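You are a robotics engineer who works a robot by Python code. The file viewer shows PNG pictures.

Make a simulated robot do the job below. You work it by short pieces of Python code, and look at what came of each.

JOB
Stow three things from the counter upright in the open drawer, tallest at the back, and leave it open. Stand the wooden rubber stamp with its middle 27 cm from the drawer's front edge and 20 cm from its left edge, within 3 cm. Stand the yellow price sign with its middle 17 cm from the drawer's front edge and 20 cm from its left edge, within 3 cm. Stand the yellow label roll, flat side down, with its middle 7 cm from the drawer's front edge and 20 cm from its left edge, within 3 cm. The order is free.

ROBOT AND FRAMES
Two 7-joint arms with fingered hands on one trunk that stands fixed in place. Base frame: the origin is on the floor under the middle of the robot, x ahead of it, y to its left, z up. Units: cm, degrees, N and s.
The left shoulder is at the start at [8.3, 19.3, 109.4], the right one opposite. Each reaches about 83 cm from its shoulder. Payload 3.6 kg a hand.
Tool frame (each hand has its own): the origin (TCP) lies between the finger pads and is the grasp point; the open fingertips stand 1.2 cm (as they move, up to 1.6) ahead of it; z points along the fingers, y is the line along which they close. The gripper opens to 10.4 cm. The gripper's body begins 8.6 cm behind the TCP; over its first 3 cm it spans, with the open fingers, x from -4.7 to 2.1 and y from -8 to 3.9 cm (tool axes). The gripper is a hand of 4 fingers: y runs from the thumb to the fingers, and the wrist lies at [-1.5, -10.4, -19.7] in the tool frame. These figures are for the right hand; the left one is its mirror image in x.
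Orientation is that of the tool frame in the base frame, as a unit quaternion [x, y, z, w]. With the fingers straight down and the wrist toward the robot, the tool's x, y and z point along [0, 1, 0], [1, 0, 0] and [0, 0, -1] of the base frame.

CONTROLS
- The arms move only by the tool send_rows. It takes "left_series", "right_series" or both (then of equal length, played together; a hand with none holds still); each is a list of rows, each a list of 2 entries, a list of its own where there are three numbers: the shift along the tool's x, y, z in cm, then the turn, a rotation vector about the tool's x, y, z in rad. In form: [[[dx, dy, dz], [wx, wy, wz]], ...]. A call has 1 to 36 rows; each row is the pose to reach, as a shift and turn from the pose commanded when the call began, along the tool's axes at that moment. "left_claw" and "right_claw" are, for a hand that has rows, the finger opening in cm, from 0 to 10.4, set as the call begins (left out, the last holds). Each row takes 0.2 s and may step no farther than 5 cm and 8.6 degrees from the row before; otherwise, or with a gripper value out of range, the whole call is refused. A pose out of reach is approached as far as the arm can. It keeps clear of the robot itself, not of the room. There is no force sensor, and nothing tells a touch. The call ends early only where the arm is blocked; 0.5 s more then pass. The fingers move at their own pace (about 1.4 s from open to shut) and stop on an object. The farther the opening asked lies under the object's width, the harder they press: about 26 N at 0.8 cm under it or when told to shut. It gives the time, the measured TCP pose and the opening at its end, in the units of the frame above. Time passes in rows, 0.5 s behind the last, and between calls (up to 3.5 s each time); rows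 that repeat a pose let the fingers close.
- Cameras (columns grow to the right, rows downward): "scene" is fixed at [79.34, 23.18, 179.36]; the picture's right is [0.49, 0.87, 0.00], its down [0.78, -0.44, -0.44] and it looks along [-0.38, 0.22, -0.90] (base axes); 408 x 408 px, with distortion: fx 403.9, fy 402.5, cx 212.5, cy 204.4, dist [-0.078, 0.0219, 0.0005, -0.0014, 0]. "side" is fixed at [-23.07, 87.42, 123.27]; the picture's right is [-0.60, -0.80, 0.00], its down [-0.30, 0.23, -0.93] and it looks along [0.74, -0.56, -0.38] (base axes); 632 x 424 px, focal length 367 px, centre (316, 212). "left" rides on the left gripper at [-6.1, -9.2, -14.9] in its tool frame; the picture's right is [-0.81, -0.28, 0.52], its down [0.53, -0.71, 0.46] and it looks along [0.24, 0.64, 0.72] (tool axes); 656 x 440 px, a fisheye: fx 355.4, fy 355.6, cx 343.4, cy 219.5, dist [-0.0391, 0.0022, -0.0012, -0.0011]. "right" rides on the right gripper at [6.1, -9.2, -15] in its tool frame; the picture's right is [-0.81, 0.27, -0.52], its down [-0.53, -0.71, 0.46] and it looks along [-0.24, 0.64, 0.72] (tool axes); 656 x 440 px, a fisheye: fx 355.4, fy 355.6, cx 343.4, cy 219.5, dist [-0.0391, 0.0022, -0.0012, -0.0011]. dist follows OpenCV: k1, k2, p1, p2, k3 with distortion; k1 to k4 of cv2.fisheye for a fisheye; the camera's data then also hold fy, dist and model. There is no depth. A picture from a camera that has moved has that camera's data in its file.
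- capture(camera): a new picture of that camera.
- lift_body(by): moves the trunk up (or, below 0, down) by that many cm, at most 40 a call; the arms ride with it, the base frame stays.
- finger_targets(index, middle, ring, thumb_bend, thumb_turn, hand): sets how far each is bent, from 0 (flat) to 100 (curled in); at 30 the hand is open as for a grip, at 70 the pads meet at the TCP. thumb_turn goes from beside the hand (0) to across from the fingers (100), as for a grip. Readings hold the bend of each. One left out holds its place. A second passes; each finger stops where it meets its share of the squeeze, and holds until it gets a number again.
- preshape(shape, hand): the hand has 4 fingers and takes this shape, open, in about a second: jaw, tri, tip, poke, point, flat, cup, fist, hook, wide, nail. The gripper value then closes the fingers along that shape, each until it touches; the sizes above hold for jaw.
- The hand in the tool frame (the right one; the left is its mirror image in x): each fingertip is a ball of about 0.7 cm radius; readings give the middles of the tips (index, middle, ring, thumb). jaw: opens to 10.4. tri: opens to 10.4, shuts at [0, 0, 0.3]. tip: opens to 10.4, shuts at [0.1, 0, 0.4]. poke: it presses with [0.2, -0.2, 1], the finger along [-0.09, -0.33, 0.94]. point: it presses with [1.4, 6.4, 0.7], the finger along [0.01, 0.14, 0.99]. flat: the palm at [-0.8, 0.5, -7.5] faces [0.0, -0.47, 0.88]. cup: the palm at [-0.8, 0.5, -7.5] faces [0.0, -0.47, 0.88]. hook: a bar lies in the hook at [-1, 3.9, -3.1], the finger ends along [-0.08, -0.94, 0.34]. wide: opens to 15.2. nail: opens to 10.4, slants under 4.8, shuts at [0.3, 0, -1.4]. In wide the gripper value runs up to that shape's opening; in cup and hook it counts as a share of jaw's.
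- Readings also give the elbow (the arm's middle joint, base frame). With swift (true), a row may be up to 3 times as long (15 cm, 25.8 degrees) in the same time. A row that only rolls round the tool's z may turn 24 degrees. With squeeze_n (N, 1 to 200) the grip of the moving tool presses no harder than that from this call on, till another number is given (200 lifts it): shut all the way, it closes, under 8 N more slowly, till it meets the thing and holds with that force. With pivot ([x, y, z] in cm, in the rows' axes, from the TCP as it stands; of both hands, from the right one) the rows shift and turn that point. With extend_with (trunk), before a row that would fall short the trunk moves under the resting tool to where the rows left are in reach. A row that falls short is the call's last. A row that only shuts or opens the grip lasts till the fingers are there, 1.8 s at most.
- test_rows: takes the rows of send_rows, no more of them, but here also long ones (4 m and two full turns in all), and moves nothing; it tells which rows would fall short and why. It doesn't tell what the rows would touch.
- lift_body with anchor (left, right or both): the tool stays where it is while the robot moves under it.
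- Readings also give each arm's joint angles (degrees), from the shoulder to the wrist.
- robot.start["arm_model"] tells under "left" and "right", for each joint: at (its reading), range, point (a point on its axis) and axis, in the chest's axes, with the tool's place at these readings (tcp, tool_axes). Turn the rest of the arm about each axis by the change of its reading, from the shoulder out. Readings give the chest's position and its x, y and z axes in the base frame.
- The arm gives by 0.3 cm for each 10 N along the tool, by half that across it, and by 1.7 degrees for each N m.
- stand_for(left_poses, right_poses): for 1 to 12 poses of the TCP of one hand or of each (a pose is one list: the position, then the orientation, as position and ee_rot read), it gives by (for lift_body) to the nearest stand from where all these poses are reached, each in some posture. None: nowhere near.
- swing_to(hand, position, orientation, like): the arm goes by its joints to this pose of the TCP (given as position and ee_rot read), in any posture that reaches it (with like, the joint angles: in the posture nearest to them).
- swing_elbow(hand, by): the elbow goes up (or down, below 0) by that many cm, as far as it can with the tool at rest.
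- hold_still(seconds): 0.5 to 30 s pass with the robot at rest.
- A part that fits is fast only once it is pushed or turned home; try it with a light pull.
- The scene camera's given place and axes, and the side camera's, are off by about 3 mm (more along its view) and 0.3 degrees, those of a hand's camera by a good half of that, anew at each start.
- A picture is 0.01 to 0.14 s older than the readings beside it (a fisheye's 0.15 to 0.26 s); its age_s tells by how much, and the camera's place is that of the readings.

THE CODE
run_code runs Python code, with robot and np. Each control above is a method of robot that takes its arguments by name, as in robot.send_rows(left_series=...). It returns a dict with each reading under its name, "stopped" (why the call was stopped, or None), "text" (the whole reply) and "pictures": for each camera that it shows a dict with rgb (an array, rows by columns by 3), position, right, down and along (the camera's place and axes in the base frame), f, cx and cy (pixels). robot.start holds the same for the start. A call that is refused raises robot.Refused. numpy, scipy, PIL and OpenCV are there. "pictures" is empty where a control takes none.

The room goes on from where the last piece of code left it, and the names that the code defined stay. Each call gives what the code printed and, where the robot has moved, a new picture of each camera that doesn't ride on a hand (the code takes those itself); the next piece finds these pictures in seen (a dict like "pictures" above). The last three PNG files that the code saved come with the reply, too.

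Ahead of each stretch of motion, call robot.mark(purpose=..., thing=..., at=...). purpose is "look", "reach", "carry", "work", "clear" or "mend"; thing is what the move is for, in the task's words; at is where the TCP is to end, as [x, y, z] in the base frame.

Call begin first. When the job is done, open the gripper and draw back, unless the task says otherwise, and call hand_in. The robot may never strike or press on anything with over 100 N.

Request:
begin()

```text
The code runs in /workdir/runs/start0.
time_s: 0.0
left_position: [35.02, 41.2, 120.72]
left_ee_rot: [0.707, 0.707, 0.0, 0.0]
left_finger_gap: 10.38
left_shape: jaw
left_bend: [30.0, 30.0, 30.0, 30.0, 97.0]
left_fingertips: [[-0.61, 5.85, 0.25], [1.08, 5.97, 0.36], [2.69, 5.97, 0.04], [-0.02, -5.93, 0.13]]
left_joint angles: [24.0, 98.2, 69.3, 102.3, 101.1, -111.0, 21.4]
left_elbow: [10.58, 49.82, 116.11]
right_position: [53.06, 3.85, 113.39]
right_ee_rot: [0.708, 0.707, 0.0, 0.0]
right_finger_gap: 10.34
right_shape: jaw
right_bend: [30.0, 30.0, 30.0, 30.0, 97.0]
right_fingertips: [[0.53, 5.8, 0.32], [-1.06, 5.85, 0.4], [-2.78, 5.88, -0.06], [0.01, -5.89, 0.24]]
right_joint angles: [147.2, 13.5, -76.0, 88.6, -102.9, 100.4, -107.6]
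right_elbow: [36.39, -23.68, 122.41]
trunk travel left (down, up): [-32.5, 21.1]
chest position: [6.63, 0.05, 110.56]
chest axes: [[0.8388, 0.0, -0.5444], [0.0, 1.0, 0.0], [0.5444, 0.0, 0.8388]]
at 0 s; pictures: scene, side
```

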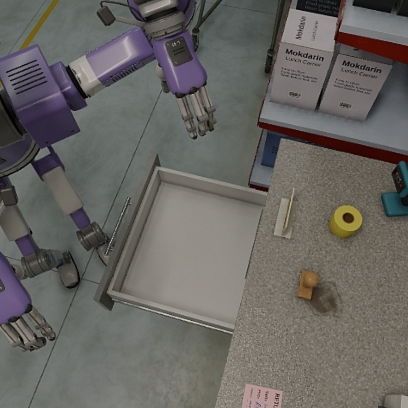

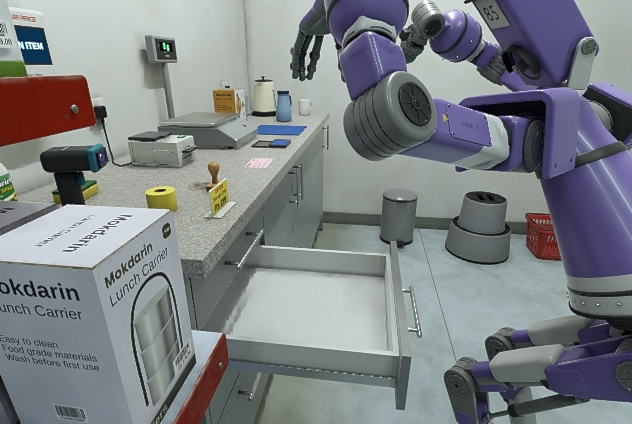

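```python
from PIL import Image
import cv2, json
s=robot.start
print(s.keys())
for k,v in s['pictures'].items():
    print(k,{a:b for a,b in v.items() if a!='rgb'})
print(s['arm_model'])
def save(p,name,scale=3,crop=None):
    im=Image.fromarray(np.asarray(p['rgb']).astype(np.uint8))
    if crop: im=im.crop(crop)
    im=im.resize((int(im.width*scale),int(im.height*scale)),Image.BICUBIC)
    im.save(name)
save(s['pictures']['scene'],'scene0.png',3)
save(s['pictures']['side'],'side0.png',2.5)
```

```text
dict_keys(['stopped', 'text', 'time_s', 'left_position', 'left_ee_rot', 'left_finger_gap', 'left_shape', 'left_bend', 'left_fingertips', 'left_joint angles', 'left_elbow', 'right_position', 'right_ee_rot', 'right_finger_gap', 'right_shape', 'right_bend', 'right_fingertips', 'right_joint angles', 'right_elbow', 'trunk travel left (down, up)', 'chest position', 'chest axes', 'pictures', 'arm_model'])
scene {'position': array([ 79.34,  23.18, 179.36]), 'right': array([0.4915, 0.8709, 0.    ]), 'down': array([ 0.7829, -0.4418, -0.4381]), 'along': array([-0.3815,  0.2153, -0.8989]), 'f': 403.9, 'cx': 212.5, 'cy': 204.4, 'fy': 402.5, 'dist': array([-0.078 ,  0.0219,  0.0005, -0.0014,  0.    ]), 'model': 'radial', 'age_s': 0.063}
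right {'position': array([ 43.78,  10.09, 128.38]), 'right': array([ 0.2757, -0.8114,  0.5154]), 'down': array([-0.7142, -0.5317, -0.4552]), 'along': array([ 0.6434, -0.2426, -0.7261]), 'f': 355.4, 'cx': 343.4, 'cy': 219.5, 'fy': 355.6, 'dist': array([-0.0391,  0.0022, -0.0012, -0.0011]), 'model': 'fisheye', 'age_s': 0.193}
left {'position': array([ 25.84,  34.88, 135.67]), 'right': array([-0.2752, -0.8101, -0.5177]), 'down': array([-0.7124,  0.5334, -0.4561]), 'along': array([ 0.6455,  0.2433, -0.7239]), 'f': 355.4, 'cx': 343.4, 'cy': 219.5, 'fy': 355.6, 'dist': array([-0.0391,  0.0022, -0.0012, -0.0011]), 'model': 'fisheye', 'age_s': 0.172}
side {'position': array([-23.07,  87.42, 123.27]), 'right': array([-0.5997, -0.8002,  0.    ]), 'down': array([-0.3011,  0.2256, -0.9265]), 'along': array([ 0.7414, -0.5556, -0.3762]), 'f': 367.4, 'cx': 316.0, 'cy': 212.0, 'age_s': 0.063}
{'left': {'at': [23.97, 98.18, 69.26, 102.33, 101.06, -110.98, 21.43], 'range': [[-66.0, 170.0], [-23.0, 147.0], [-147.0, 147.0], [2.0, 144.0], [-164.0, 164.0], [-115.0, 115.0], [-172.0, 172.0]], 'point': [[2.0, 12.46, 0.0], [2.0, 19.26, 0.0], [1.46, 28.53, 1.22], [0.04, 49.76, 6.94], [-0.51, 49.35, 16.58], [-1.27, 42.66, 34.97], [3.89, 42.66, 33.09]], 'axis': [[0.0, -1.0, 0.0], [0.9137, 0.0, 0.4063], [0.0578, -0.9898, -0.13], [0.9969, 0.0504, 0.0596], [0.0389, 0.3414, -0.9391], [-0.1249, -0.9308, -0.3435], [-0.9396, -0.0002, 0.3422]], 'slides': [False, False, False, False, False, False, False], 'tcp': [18.23, 41.17, 24.12], 'tool_axes': [[-0.0001, 1.0, 0.0003], [0.8388, -0.0001, 0.5445], [0.5445, 0.0003, -0.8388]]}, 'right': {'at': [147.18, 13.51, -75.99, 88.59, -102.93, 100.39, -107.6], 'range': [[-66.0, 170.0], [-23.0, 147.0], [-147.0, 147.0], [2.0, 144.0], [-164.0, 164.0], [-115.0, 115.0], [-172.0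, 172.0]], 'point': [[2.0, -12.46, 0.0], [2.0, -19.26, 0.0], [6.93, -21.45, 7.65], [18.21, -23.8, 26.43], [19.13, -15.91, 31.94], [17.8, 2.45, 38.63], [22.97, 2.45, 36.75]], 'axis': [[0.0, -1.0, 0.0], [0.8403, 0.0, -0.5421], [0.5271, -0.2336, 0.8171], [-0.846, -0.2354, 0.4784], [-0.0677, 0.9374, 0.3417], [-0.3262, 0.3028, -0.8955], [0.9396, 0.0001, -0.3423]], 'slides': [False, False, False, False, False, False, False], 'tcp': [37.3, 3.95, 27.77], 'tool_axes': [[0.0001, 1.0, 0.0005], [0.8388, -0.0004, 0.5444], [0.5444, 0.0004, -0.8388]]}}
at 0 s; pictures: scene0.png, side0.png
```

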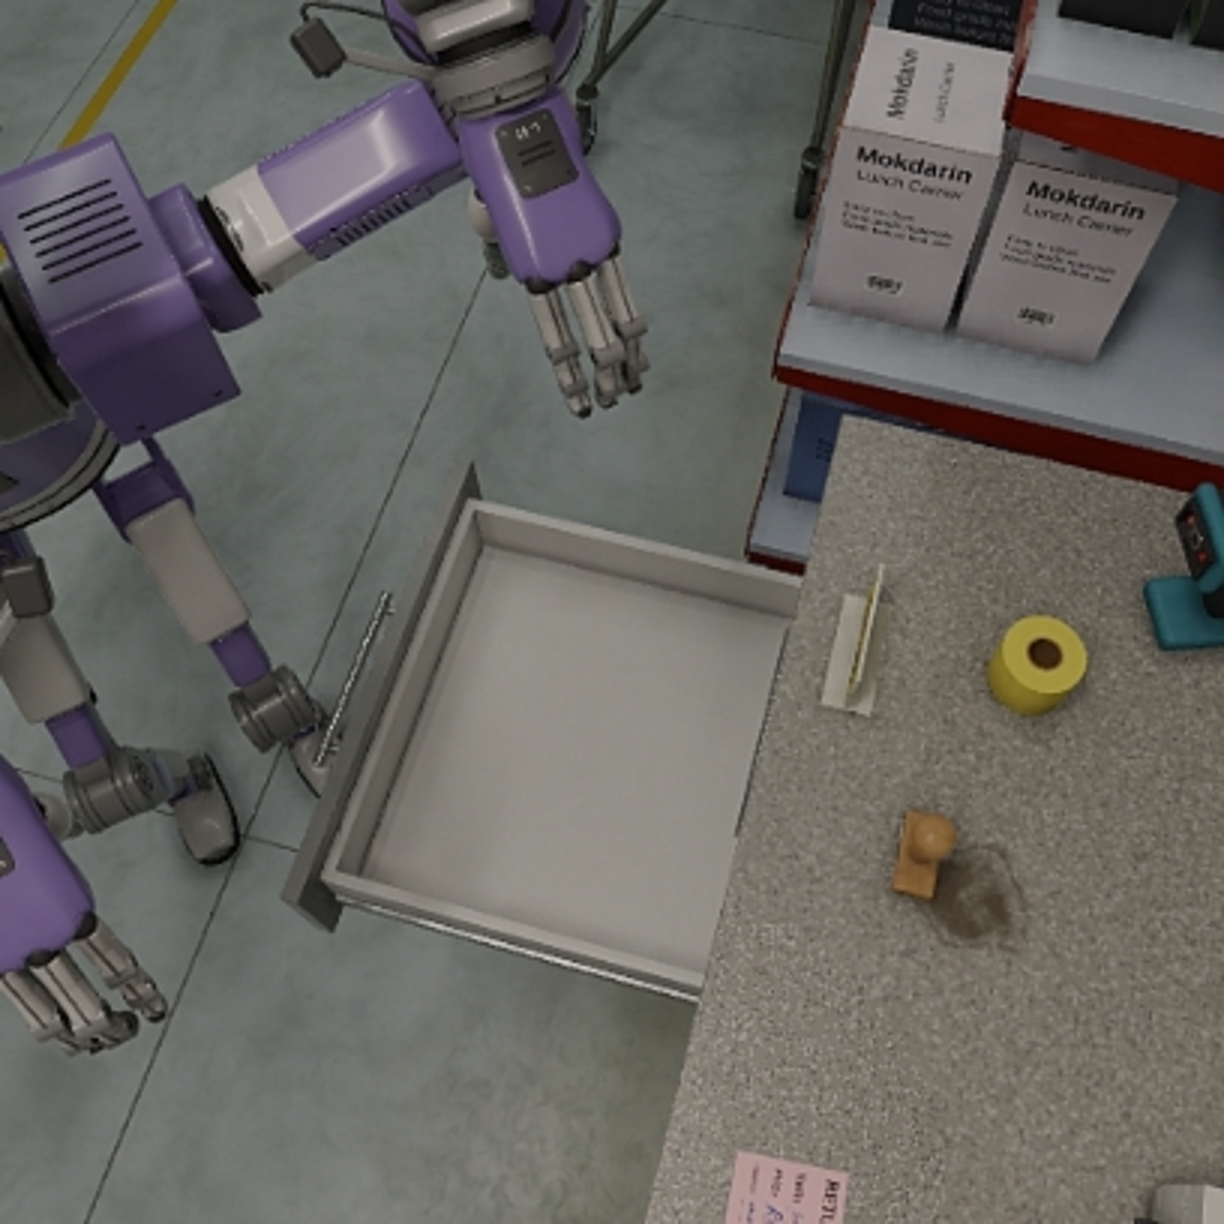

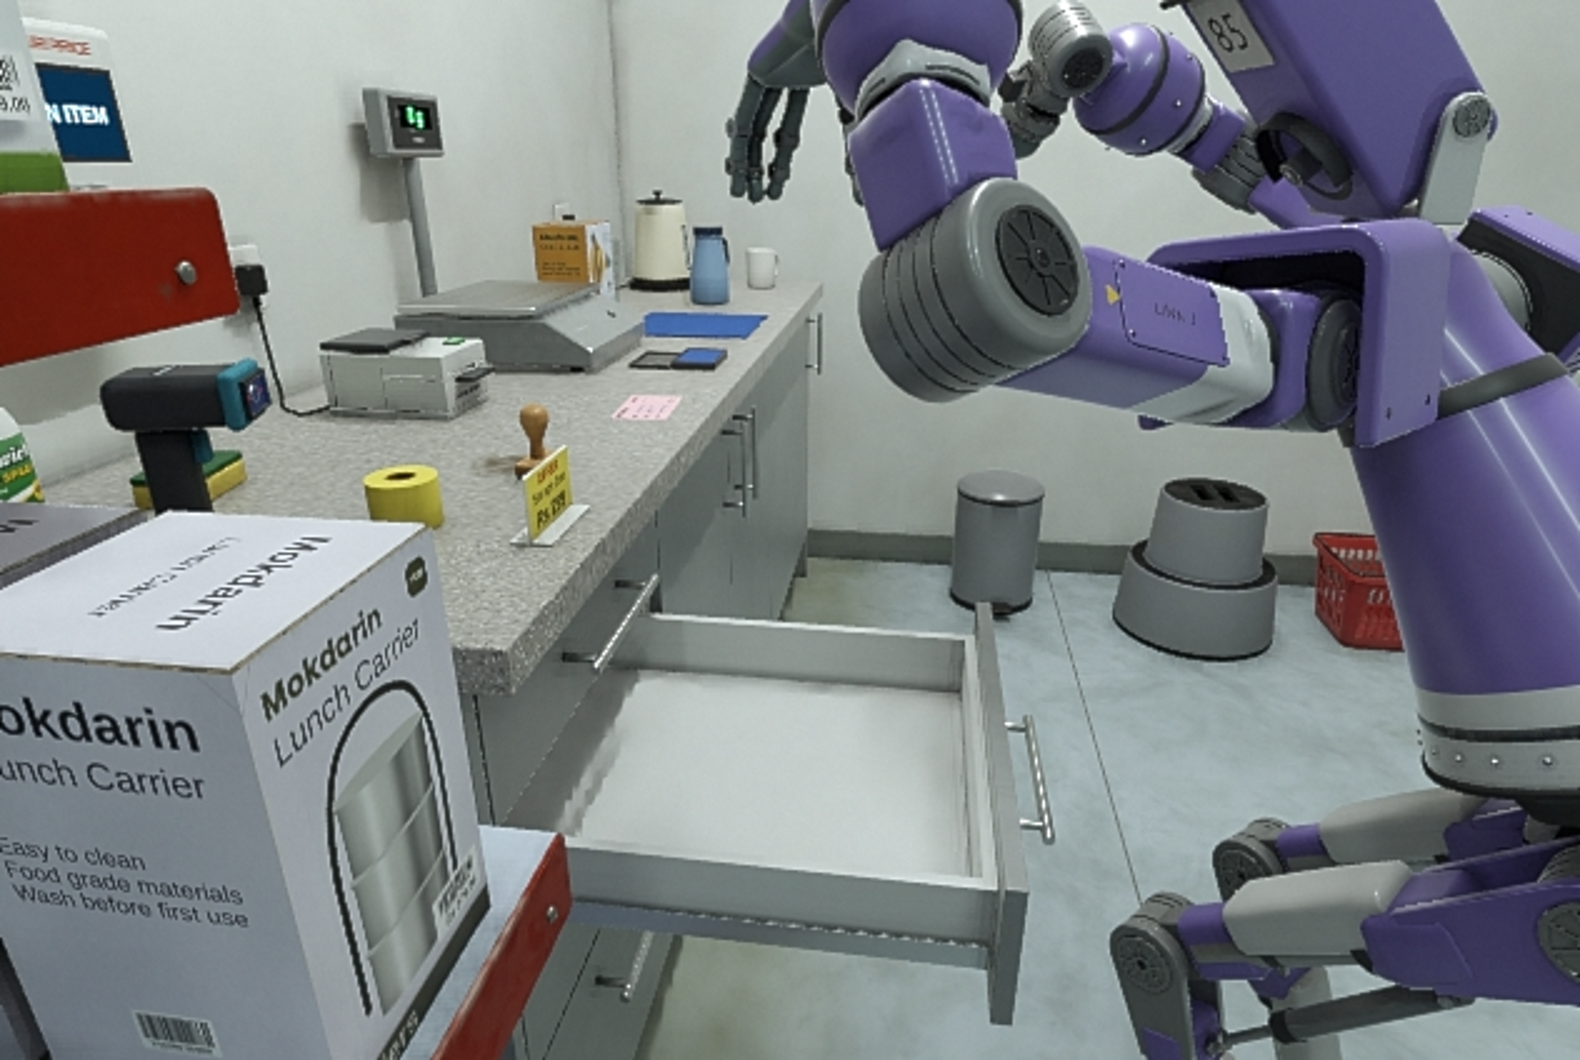

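```python
save(s['pictures']['left'],'left0.png',2.2)
save(s['pictures']['right'],'right0.png',2.2)
```

```text
at 0 s; pictures: left0.png, right0.png
```

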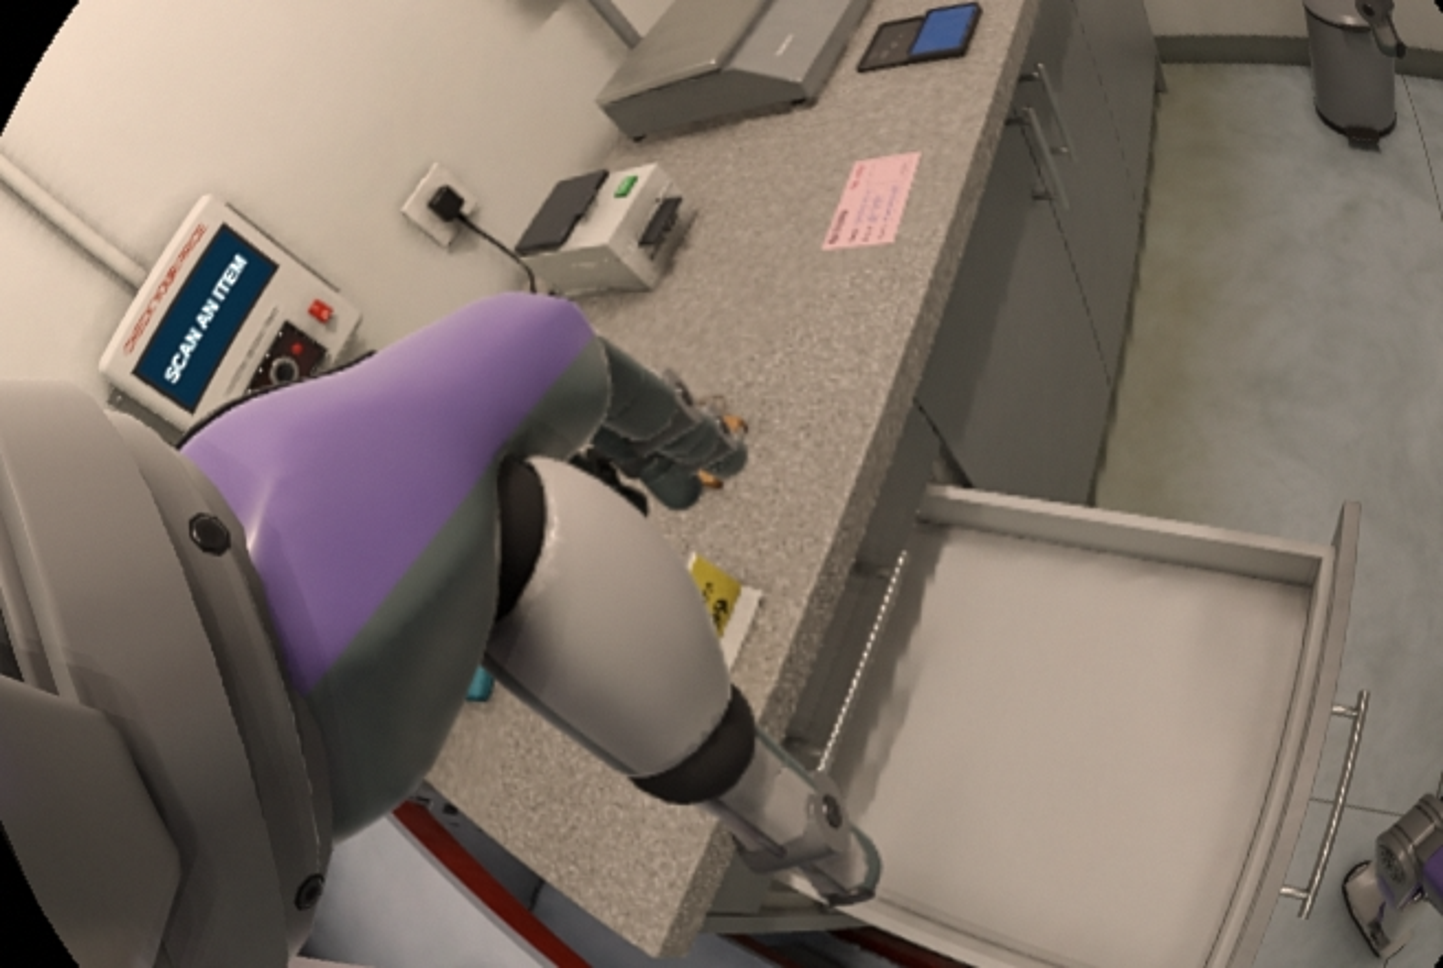

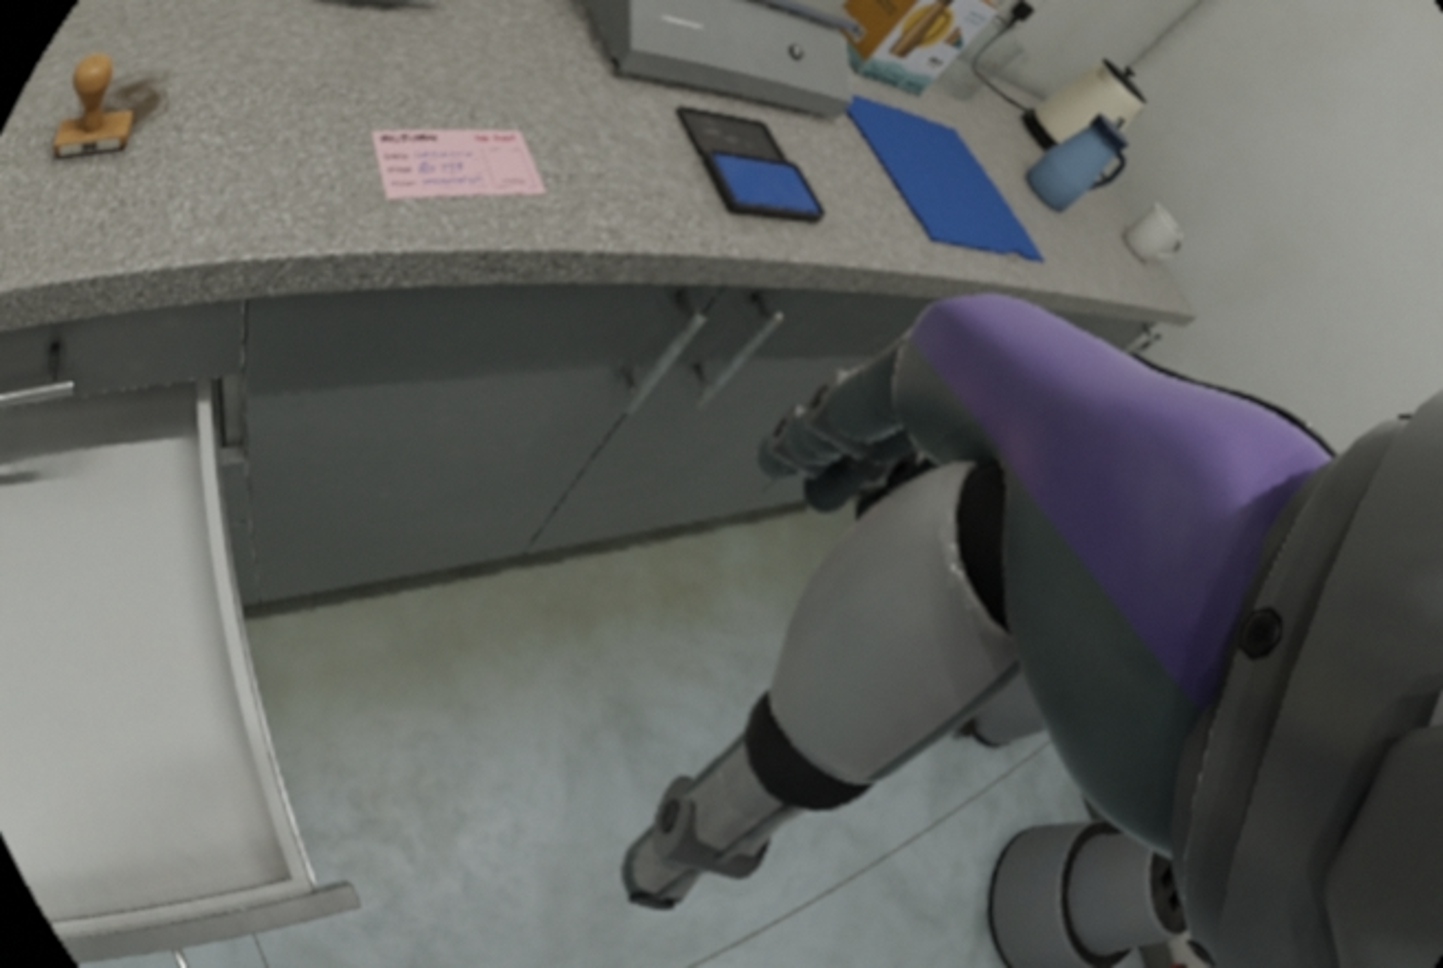

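```python
from scipy.spatial.transform import Rotation as Rot
from PIL import ImageDraw
def Kof(p): return np.array([[p['f'],0,p['cx']],[0,p.get('fy',p['f']),p['cy']],[0,0,1.]])
def Rof(p): return np.array([p['right'],p['down'],p['along']],float)
def ray(p,uv):
    uv=np.array(uv,float).reshape(1,1,2); K=Kof(p)
    m=p.get('model')
    if m=='fisheye': n=cv2.fisheye.undistortPoints(uv,K,np.array(p['dist'],float)).ravel()
    elif m=='radial': n=cv2.undistortPoints(uv,K,np.array(p['dist'],float)).ravel()
    else: n=(np.linalg.inv(K)@np.r_[uv.ravel(),1])[:2]
    d=Rof(p).T@np.r_[n,1]; return np.array(p['position'],float), d/np.linalg.norm(d)
def proj(p,P):
    P=np.atleast_2d(np.array(P,float)); c=(P-p['position'])@Rof(p).T; K=Kof(p); m=p.get('model')
    if m=='fisheye':
        r=np.hypot(c[:,0],c[:,1]); th=np.arctan2(r,c[:,2]); k=p['dist']
        td=th*(1+k[0]*th**2+k[1]*th**4+k[2]*th**6+k[3]*th**8)
        n=c[:,:2]*(td/np.maximum(r,1e-9))[:,None]
        return n*[K[0,0],K[1,1]]+K[:2,2]
    d=np.array(p['dist'],float) if m=='radial' else np.zeros(5)
    return cv2.projectPoints(c,np.zeros(3),np.zeros(3),K,d)[0].reshape(-1,2)
def atz(p,uv,z):
    o,d=ray(p,uv); return o+d*(z-o[2])/d[2]
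def tri(*obs):
    A=np.zeros((3,3));b=np.zeros(3);rs=[]
    for p,uv in obs:
        o,d=ray(p,uv);M=np.eye(3)-np.outer(d,d);A+=M;b+=M@o;rs.append((o,M))
    X=np.linalg.solve(A,b)
    return X.round(2),[round(float(np.linalg.norm(M@(X-o))),2) for o,M in rs]
def crop(p,name,box,scale=8,step=10,pts=None,lines=None):
    x0,y0,x1,y1=box
    im=Image.fromarray(np.asarray(p['rgb']).astype(np.uint8)).crop(box).resize((int((x1-x0)*scale),int((y1-y0)*scale)),Image.BICUBIC)
    d=ImageDraw.Draw(im)
    f=lambda u,v:((u-x0+.5)*scale,(v-y0+.5)*scale)
    for x in range((x0//step+1)*step,x1,step):
        X=f(x,0)[0]; d.line([(X,0),(X,8)],fill=(255,0,0)); d.text((X+2,8),str(x),fill=(255,0,0))
    for y in range((y0//step+1)*step,y1,step):
        Y=f(0,y)[1]; d.line([(0,Y),(8,Y)],fill=(255,0,0)); d.text((10,Y-5),str(y),fill=(255,0,0))
    for x in range((x0//step+1)*step,x1,step):
        for y in range((y0//step+1)*step,y1,step):
            X,Y=f(x,y); d.ellipse([X-1,Y-1,X+1,Y+1],fill=(255,0,0))
    if pts is not None:
        for u,v in proj(p,pts):
            X,Y=f(u,v); d.ellipse([X-3,Y-3,X+3,Y+3],outline=(0,0,255))
    if lines is not None:
        for L in lines:
            L=np.array(L,float); Q=np.concatenate([np.linspace(a,b,12) for a,b in zip(L[:-1],L[1:])])
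            d.line([f(u,v) for u,v in proj(p,Q)],fill=(0,80,255))
    im.save(name)
P0=s['pictures']
crop(P0['scene'],'a.png',(255,170,385,320),8)
crop(P0['side'],'b.png',(130,145,260,235),10)
crop(P0['scene'],'c.png',(85,140,285,345),6)
```

```text
at 0 s; pictures: a.png, b.png, c.png
```

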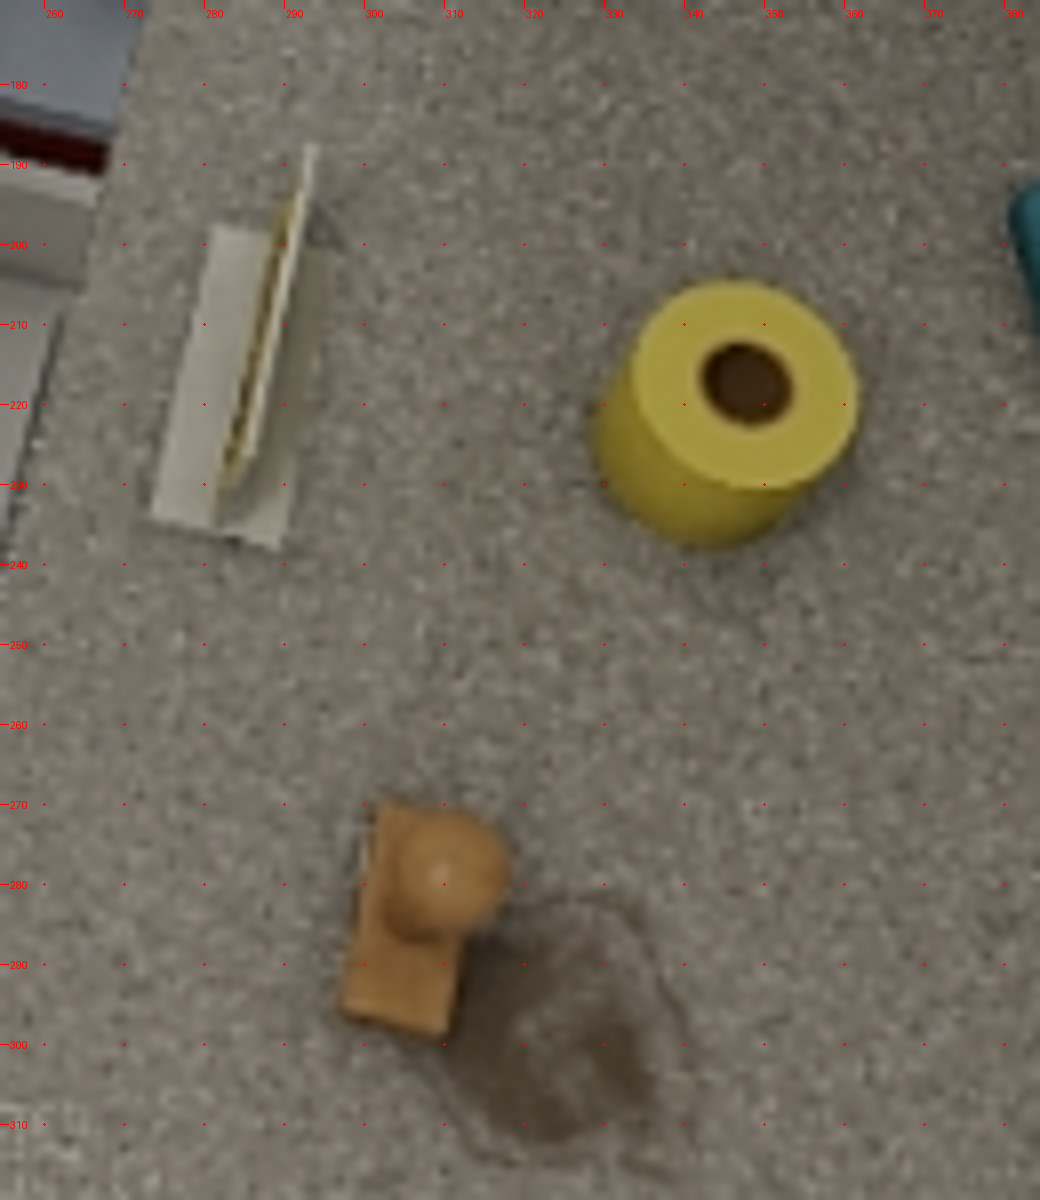

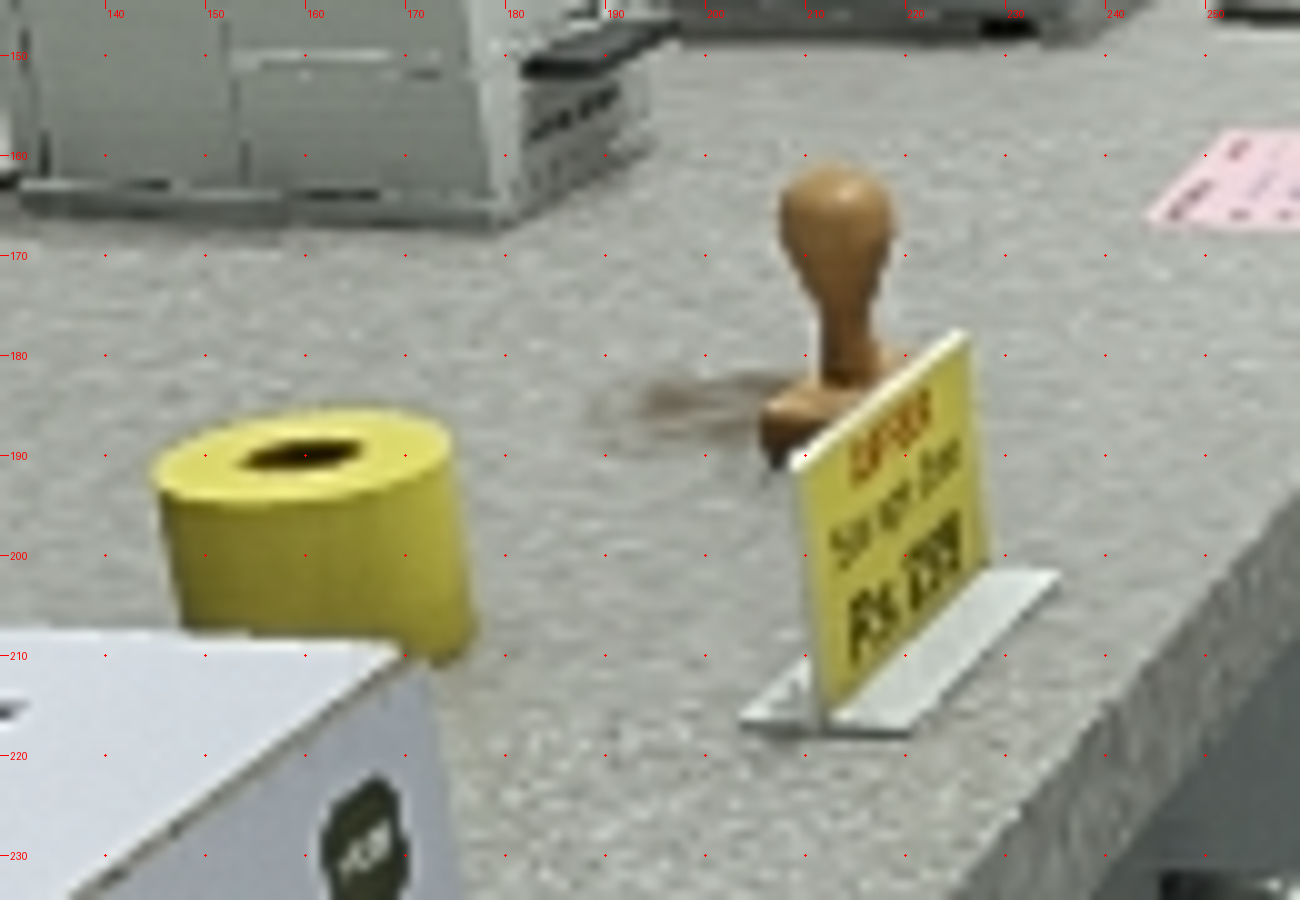

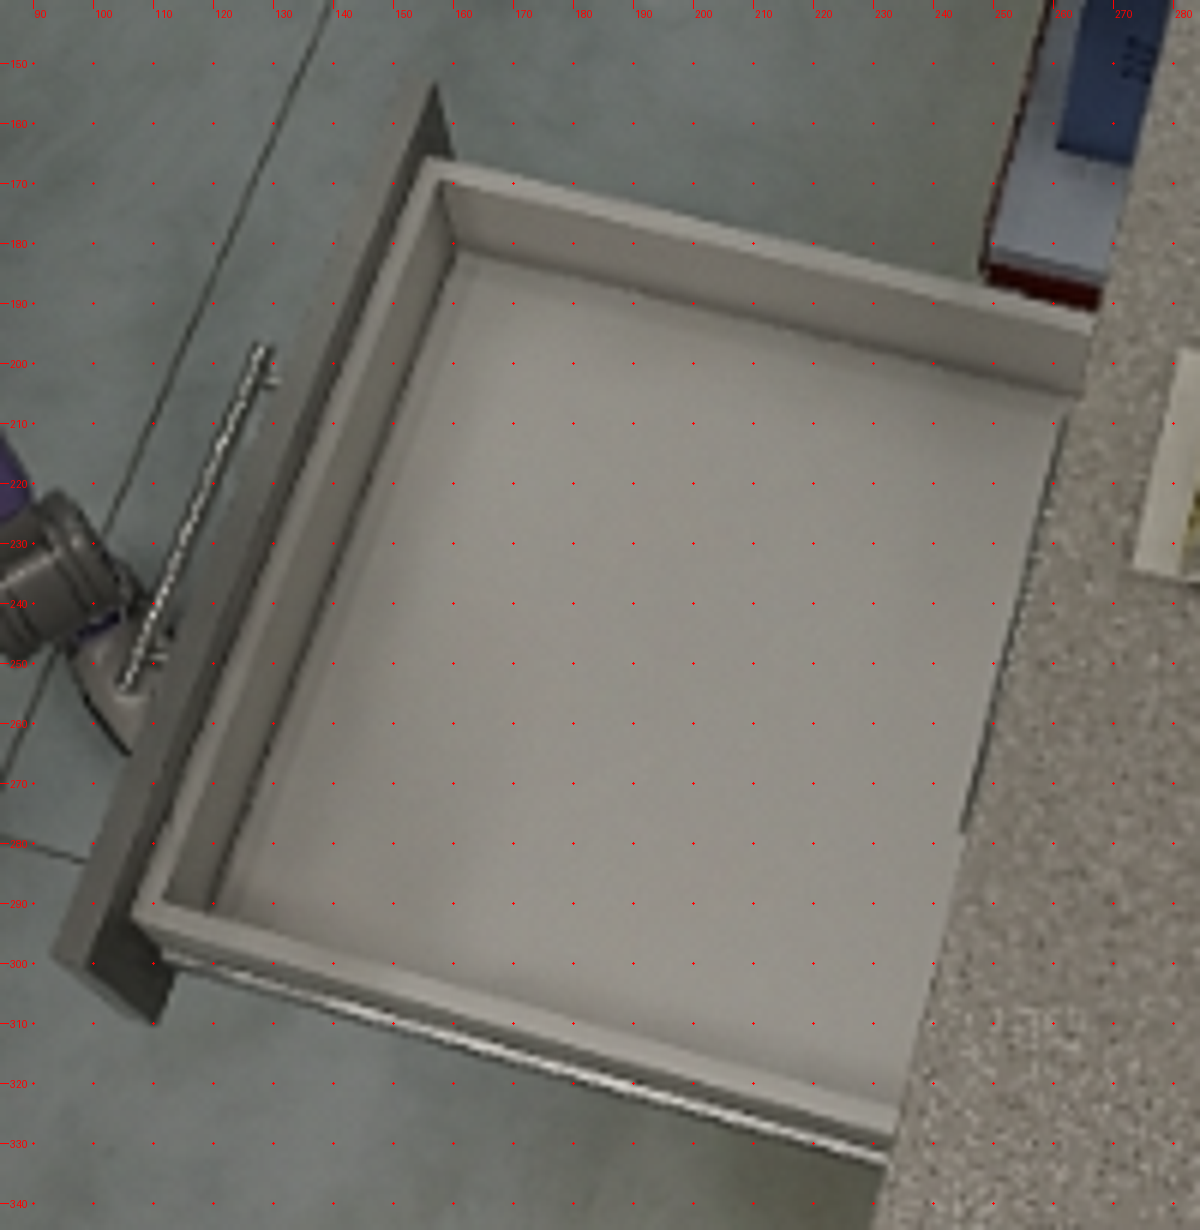

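```python
crop(P0['side'],'a.png',(180,220,430,420),5.5)
crop(P0['left'],'b.png',(340,200,640,440),4.5)
crop(P0['right'],'c.png',(0,10,100,100),10)
```

```text
at 0 s; pictures: a.png, b.png, c.png
```

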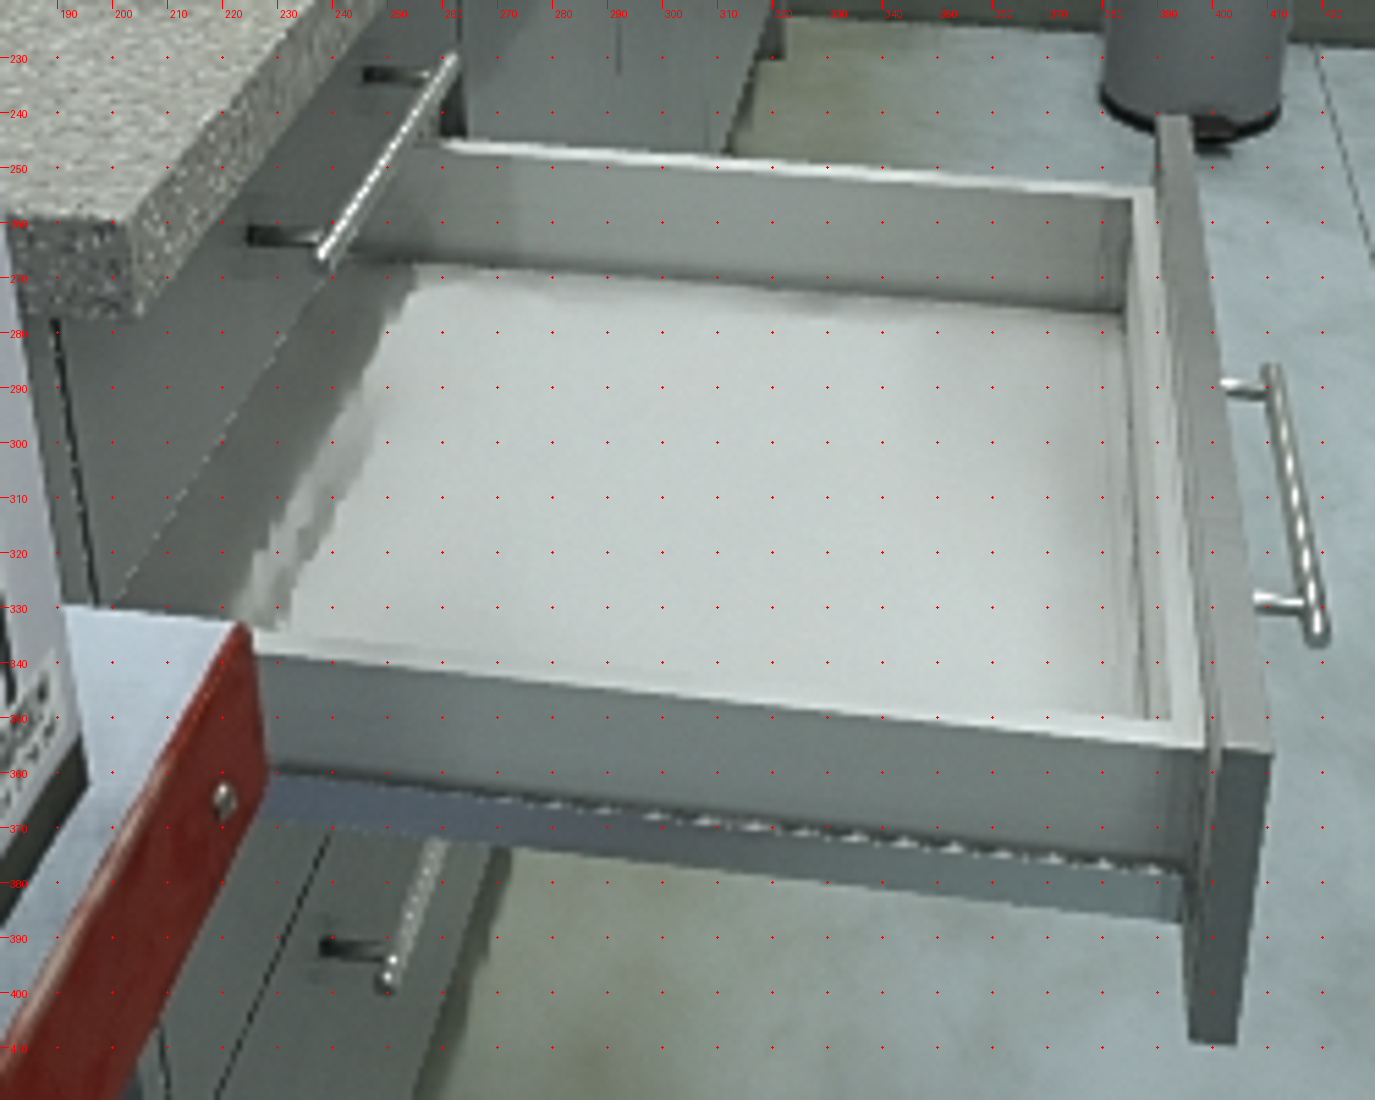

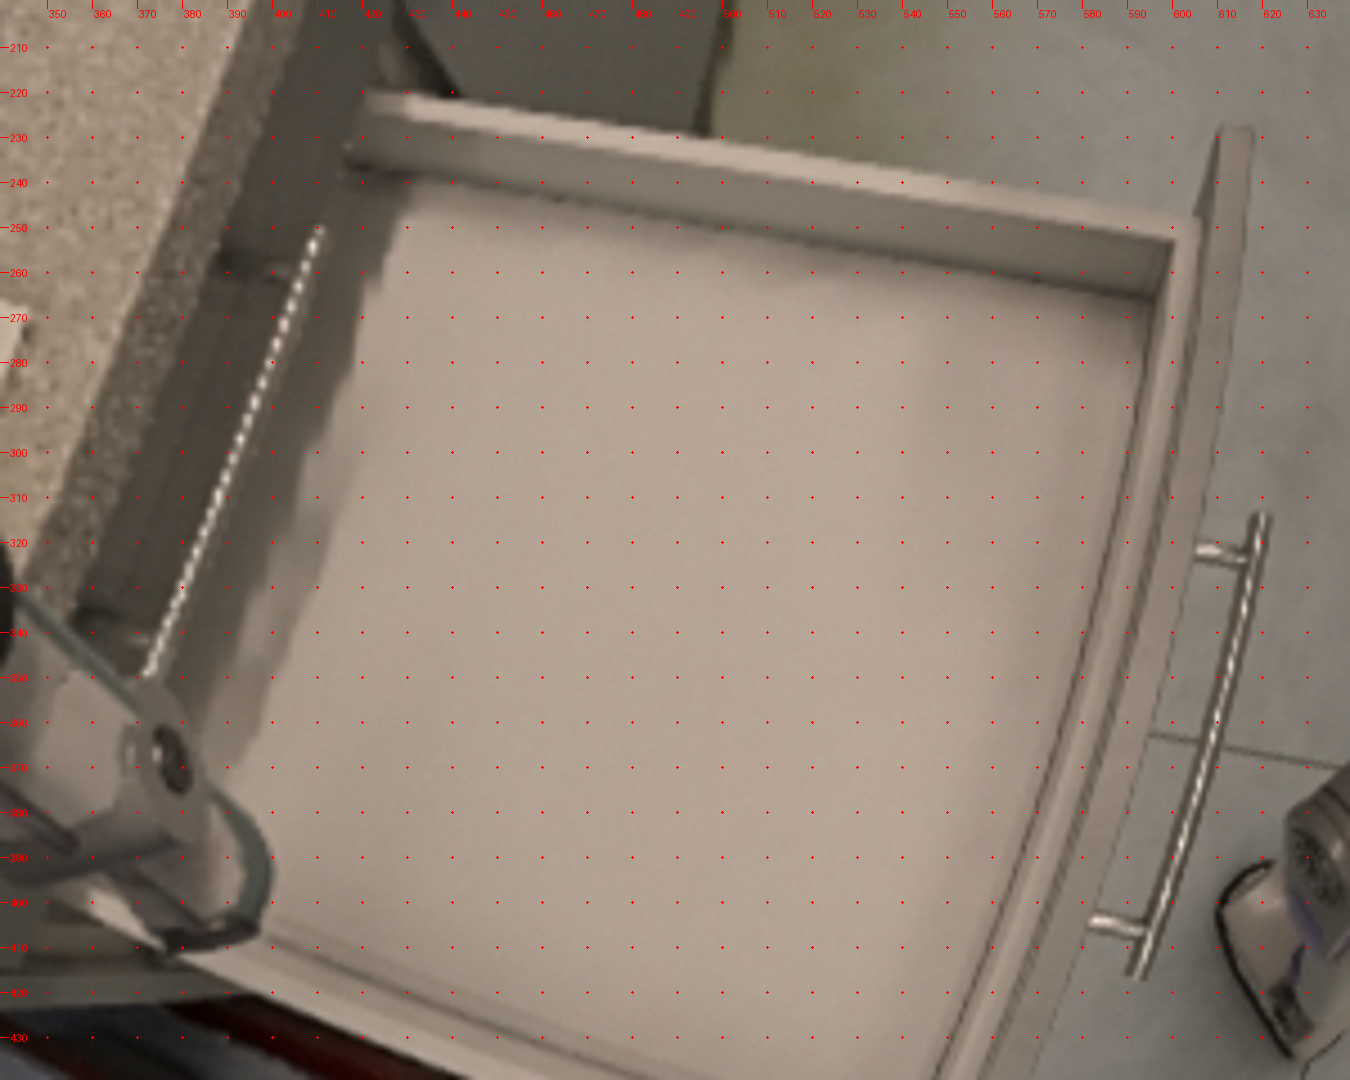

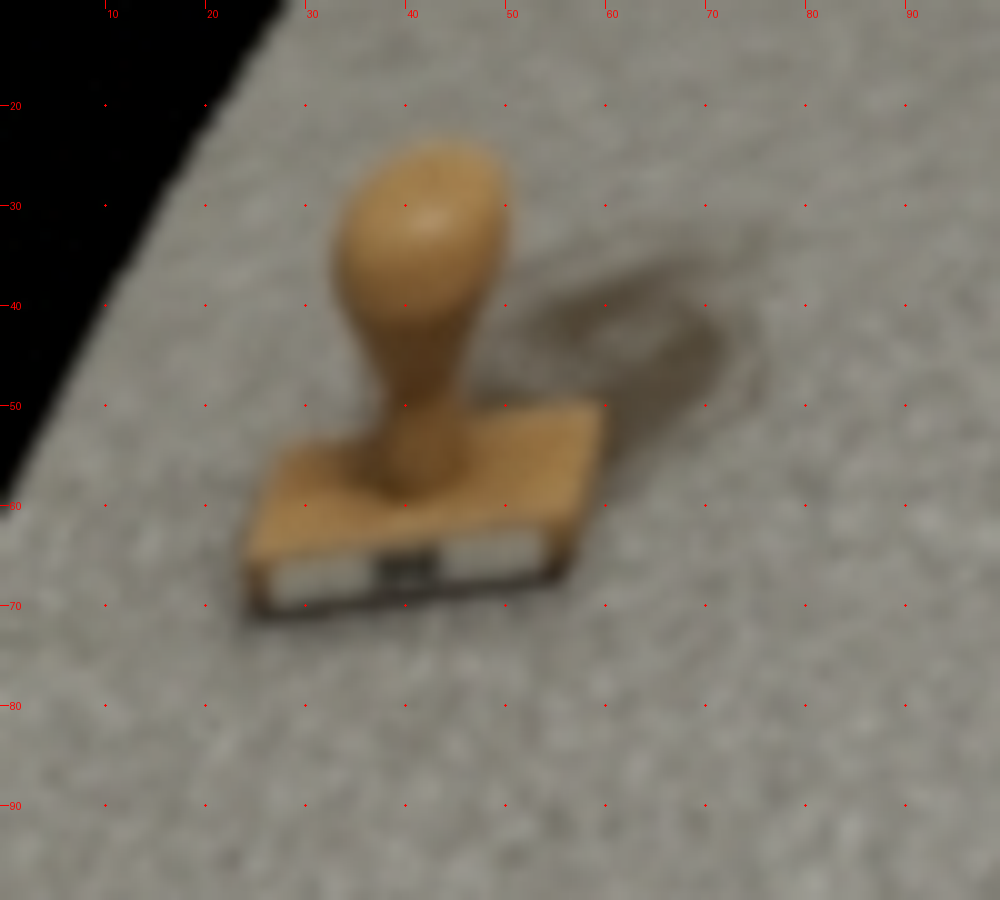

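```python
SC,SD,LF,RT=P0['scene'],P0['side'],P0['left'],P0['right']
print('inner top front-left',tri((SC,(157.7,169.7)),(SD,(392.5,350.5))))
print('inner top front-right',tri((SC,(111.5,289.7)),(SD,(385.5,255.7)),(LF,(600.5,252.7))))
print('floor front-right',tri((SD,(383.5,276.5)),(LF,(596,266.5))))
print('front panel top right outer',tri((SC,(93,298.5)),(SD,(395.7,240.7)),(LF,(618,228))))
print('front panel top right inner',tri((SC,(98.5,300.3)),(SD,(389.7,240.5)),(LF,(610.7,227.7))))
print('front panel top left inner',tri((SC,(157,153.5)),(SD,(401.7,355.7))))
print('handle ends',tri((SC,(128.3,197)),(SD,(419,335.5)),(LF,(592,416.5))),tri((SC,(105,254)),(SD,(410.7,286.5)),(LF,(620,313.5))))
print('upper handle',tri((SD,(262,230)),(LF,(410,250.5))),tri((SD,(238,267.5)),(LF,(371.5,351))))
print('counter corner',tri((SC,(281,138.5)),(SD,(202,259.5))))
print('roll top',tri((SC,(347.7,217.4)),(SD,(159.7,189.9))))
print('sign top L',tri((SC,(293.5,187.7)),(SD,(209,190.7))),'R',tri((SC,(285.5,226.5)),(SD,(225.5,177.8))))
print('sign base',tri((SC,(281,197.7)),(SD,(220.5,217.5))),tri((SC,(273.2,234)),(SD,(235.5,201.7))))
print('stamp knob',tri((SC,(310.5,278.3)),(SD,(213.1,166.5)),(RT,(42,32.5))))
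print('stamp block',tri((SC,(296.8,295.7)),(RT,(56.5,61))),tri((SC,(310,298.8)),(RT,(60,49.5))),tri((SC,(302,269.5)),(RT,(24.2,65))))
```

```text
inner top front-left (array([13.87, 40.44, 69.92]), [0.13, 0.13])
inner top front-right (array([42.11, 12.25, 69.76]), [0.14, 0.24, 0.27])
floor front-right (array([42.3 , 12.18, 62.24]), [0.2, 0.2])
front panel top right outer (array([42.94,  7.28, 72.93]), [0.11, 0.19, 0.23])
front panel top right inner (array([44.08,  8.46, 72.86]), [0.08, 0.32, 0.26])
front panel top left inner (array([10.04, 42.44, 72.63]), [0.14, 0.14])
handle ends (array([16.2 , 28.41, 66.01]), [0.28, 0.31, 0.29]) (array([30.21, 14.53, 66.19]), [0.24, 0.28, 0.3])
upper handle (array([60.05, 43.74, 80.16]), [0.13, 0.13]) (array([46.28, 57.7 , 79.7 ]), [0.1, 0.1])
counter corner (array([33.98, 69.58, 91.44]), [0.02, 0.02])
roll top (array([62.09, 68.21, 96.37]), [0.01, 0.01])
sign top L (array([50.21, 61.04, 97.94]), [0.03, 0.03]) R (array([57.35, 54.07, 97.82]), [0.07, 0.07])
sign base (array([48.83, 59.64, 91.83]), [0.06, 0.06]) (array([55.9 , 52.73, 91.87]), [0.05, 0.05])
stamp knob (array([69.76, 52.02, 97.38]), [0.22, 0.27, 0.38])
stamp block (array([70.82, 48.99, 92.23]), [0.19, 0.19]) (array([72.9 , 51.  , 92.32]), [0.28, 0.28]) (array([66.58, 53.28, 92.32]), [0.27, 0.27])
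at 0 s; pictures: none, as the robot has not moved
```

```python
O=np.array([13.87,40.44,0.]); U=np.array([.7071,.7071,0]); W=np.array([.7071,-.7071,0]); Z=np.array([0,0,1.])
def D(u,w,z): return O+u*U+w*W+z*Z
def toD(P): P=np.array(P,float)-O; return np.array([P@U,P@W,P[2]]).round(2)
def ori(yaw,tilt=0,roll=0):
    # yaw: heading of tool y; tilt>0: fingers point forward along the heading (wrist lower/farther back)
    R0=Rot.from_matrix(np.array([[0,1,0],[1,0,0],[0,0,-1]]).T)
    return Rot.from_euler('z',yaw,degrees=True)*Rot.from_euler('x',roll,degrees=True)*Rot.from_euler('y',-tilt,degrees=True)*R0
def pose(p,R): return [float(x) for x in p]+[float(x) for x in R.as_quat()]
stamp=np.array([69.76,52.02,97.4]); sign=np.array([53.78,57.55,96.]); roll=np.array([62.09,68.21,94.5])
for n,p in [('stamp',stamp),('sign',sign),('roll',roll)]:
    for yaw,t in [(45,0),(45,10),(45,20),(30,0),(30,10)]:
        r=robot.stand_for(left_poses=[pose(p,ori(yaw,t)),pose(p+[0,0,5],ori(yaw,t))])
        print(n,yaw,t,r['text'] if isinstance(r,dict) else r)
crop(SC,'a.png',(230,0,408,240),5)
crop(SD,'b.png',(0,60,260,424),3.5,step=20)
```

```text
stamp 45 0 by: None
stamp 45 10 by: 0.0
stamp 45 20 by: 0.0
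stamp 30 0 by: None
stamp 30 10 by: 0.0
sign 45 0 by: 0.0
sign 45 10 by: 0.0
sign 45 20 by: 0.0
sign 30 0 by: 0.0
sign 30 10 by: 0.0
roll 45 0 by: None
roll 45 10 by: None
roll 45 20 by: 0.0
roll 30 0 by: None
roll 30 10 by: None
at 0 s; pictures: scene, side, a.png, b.png
```

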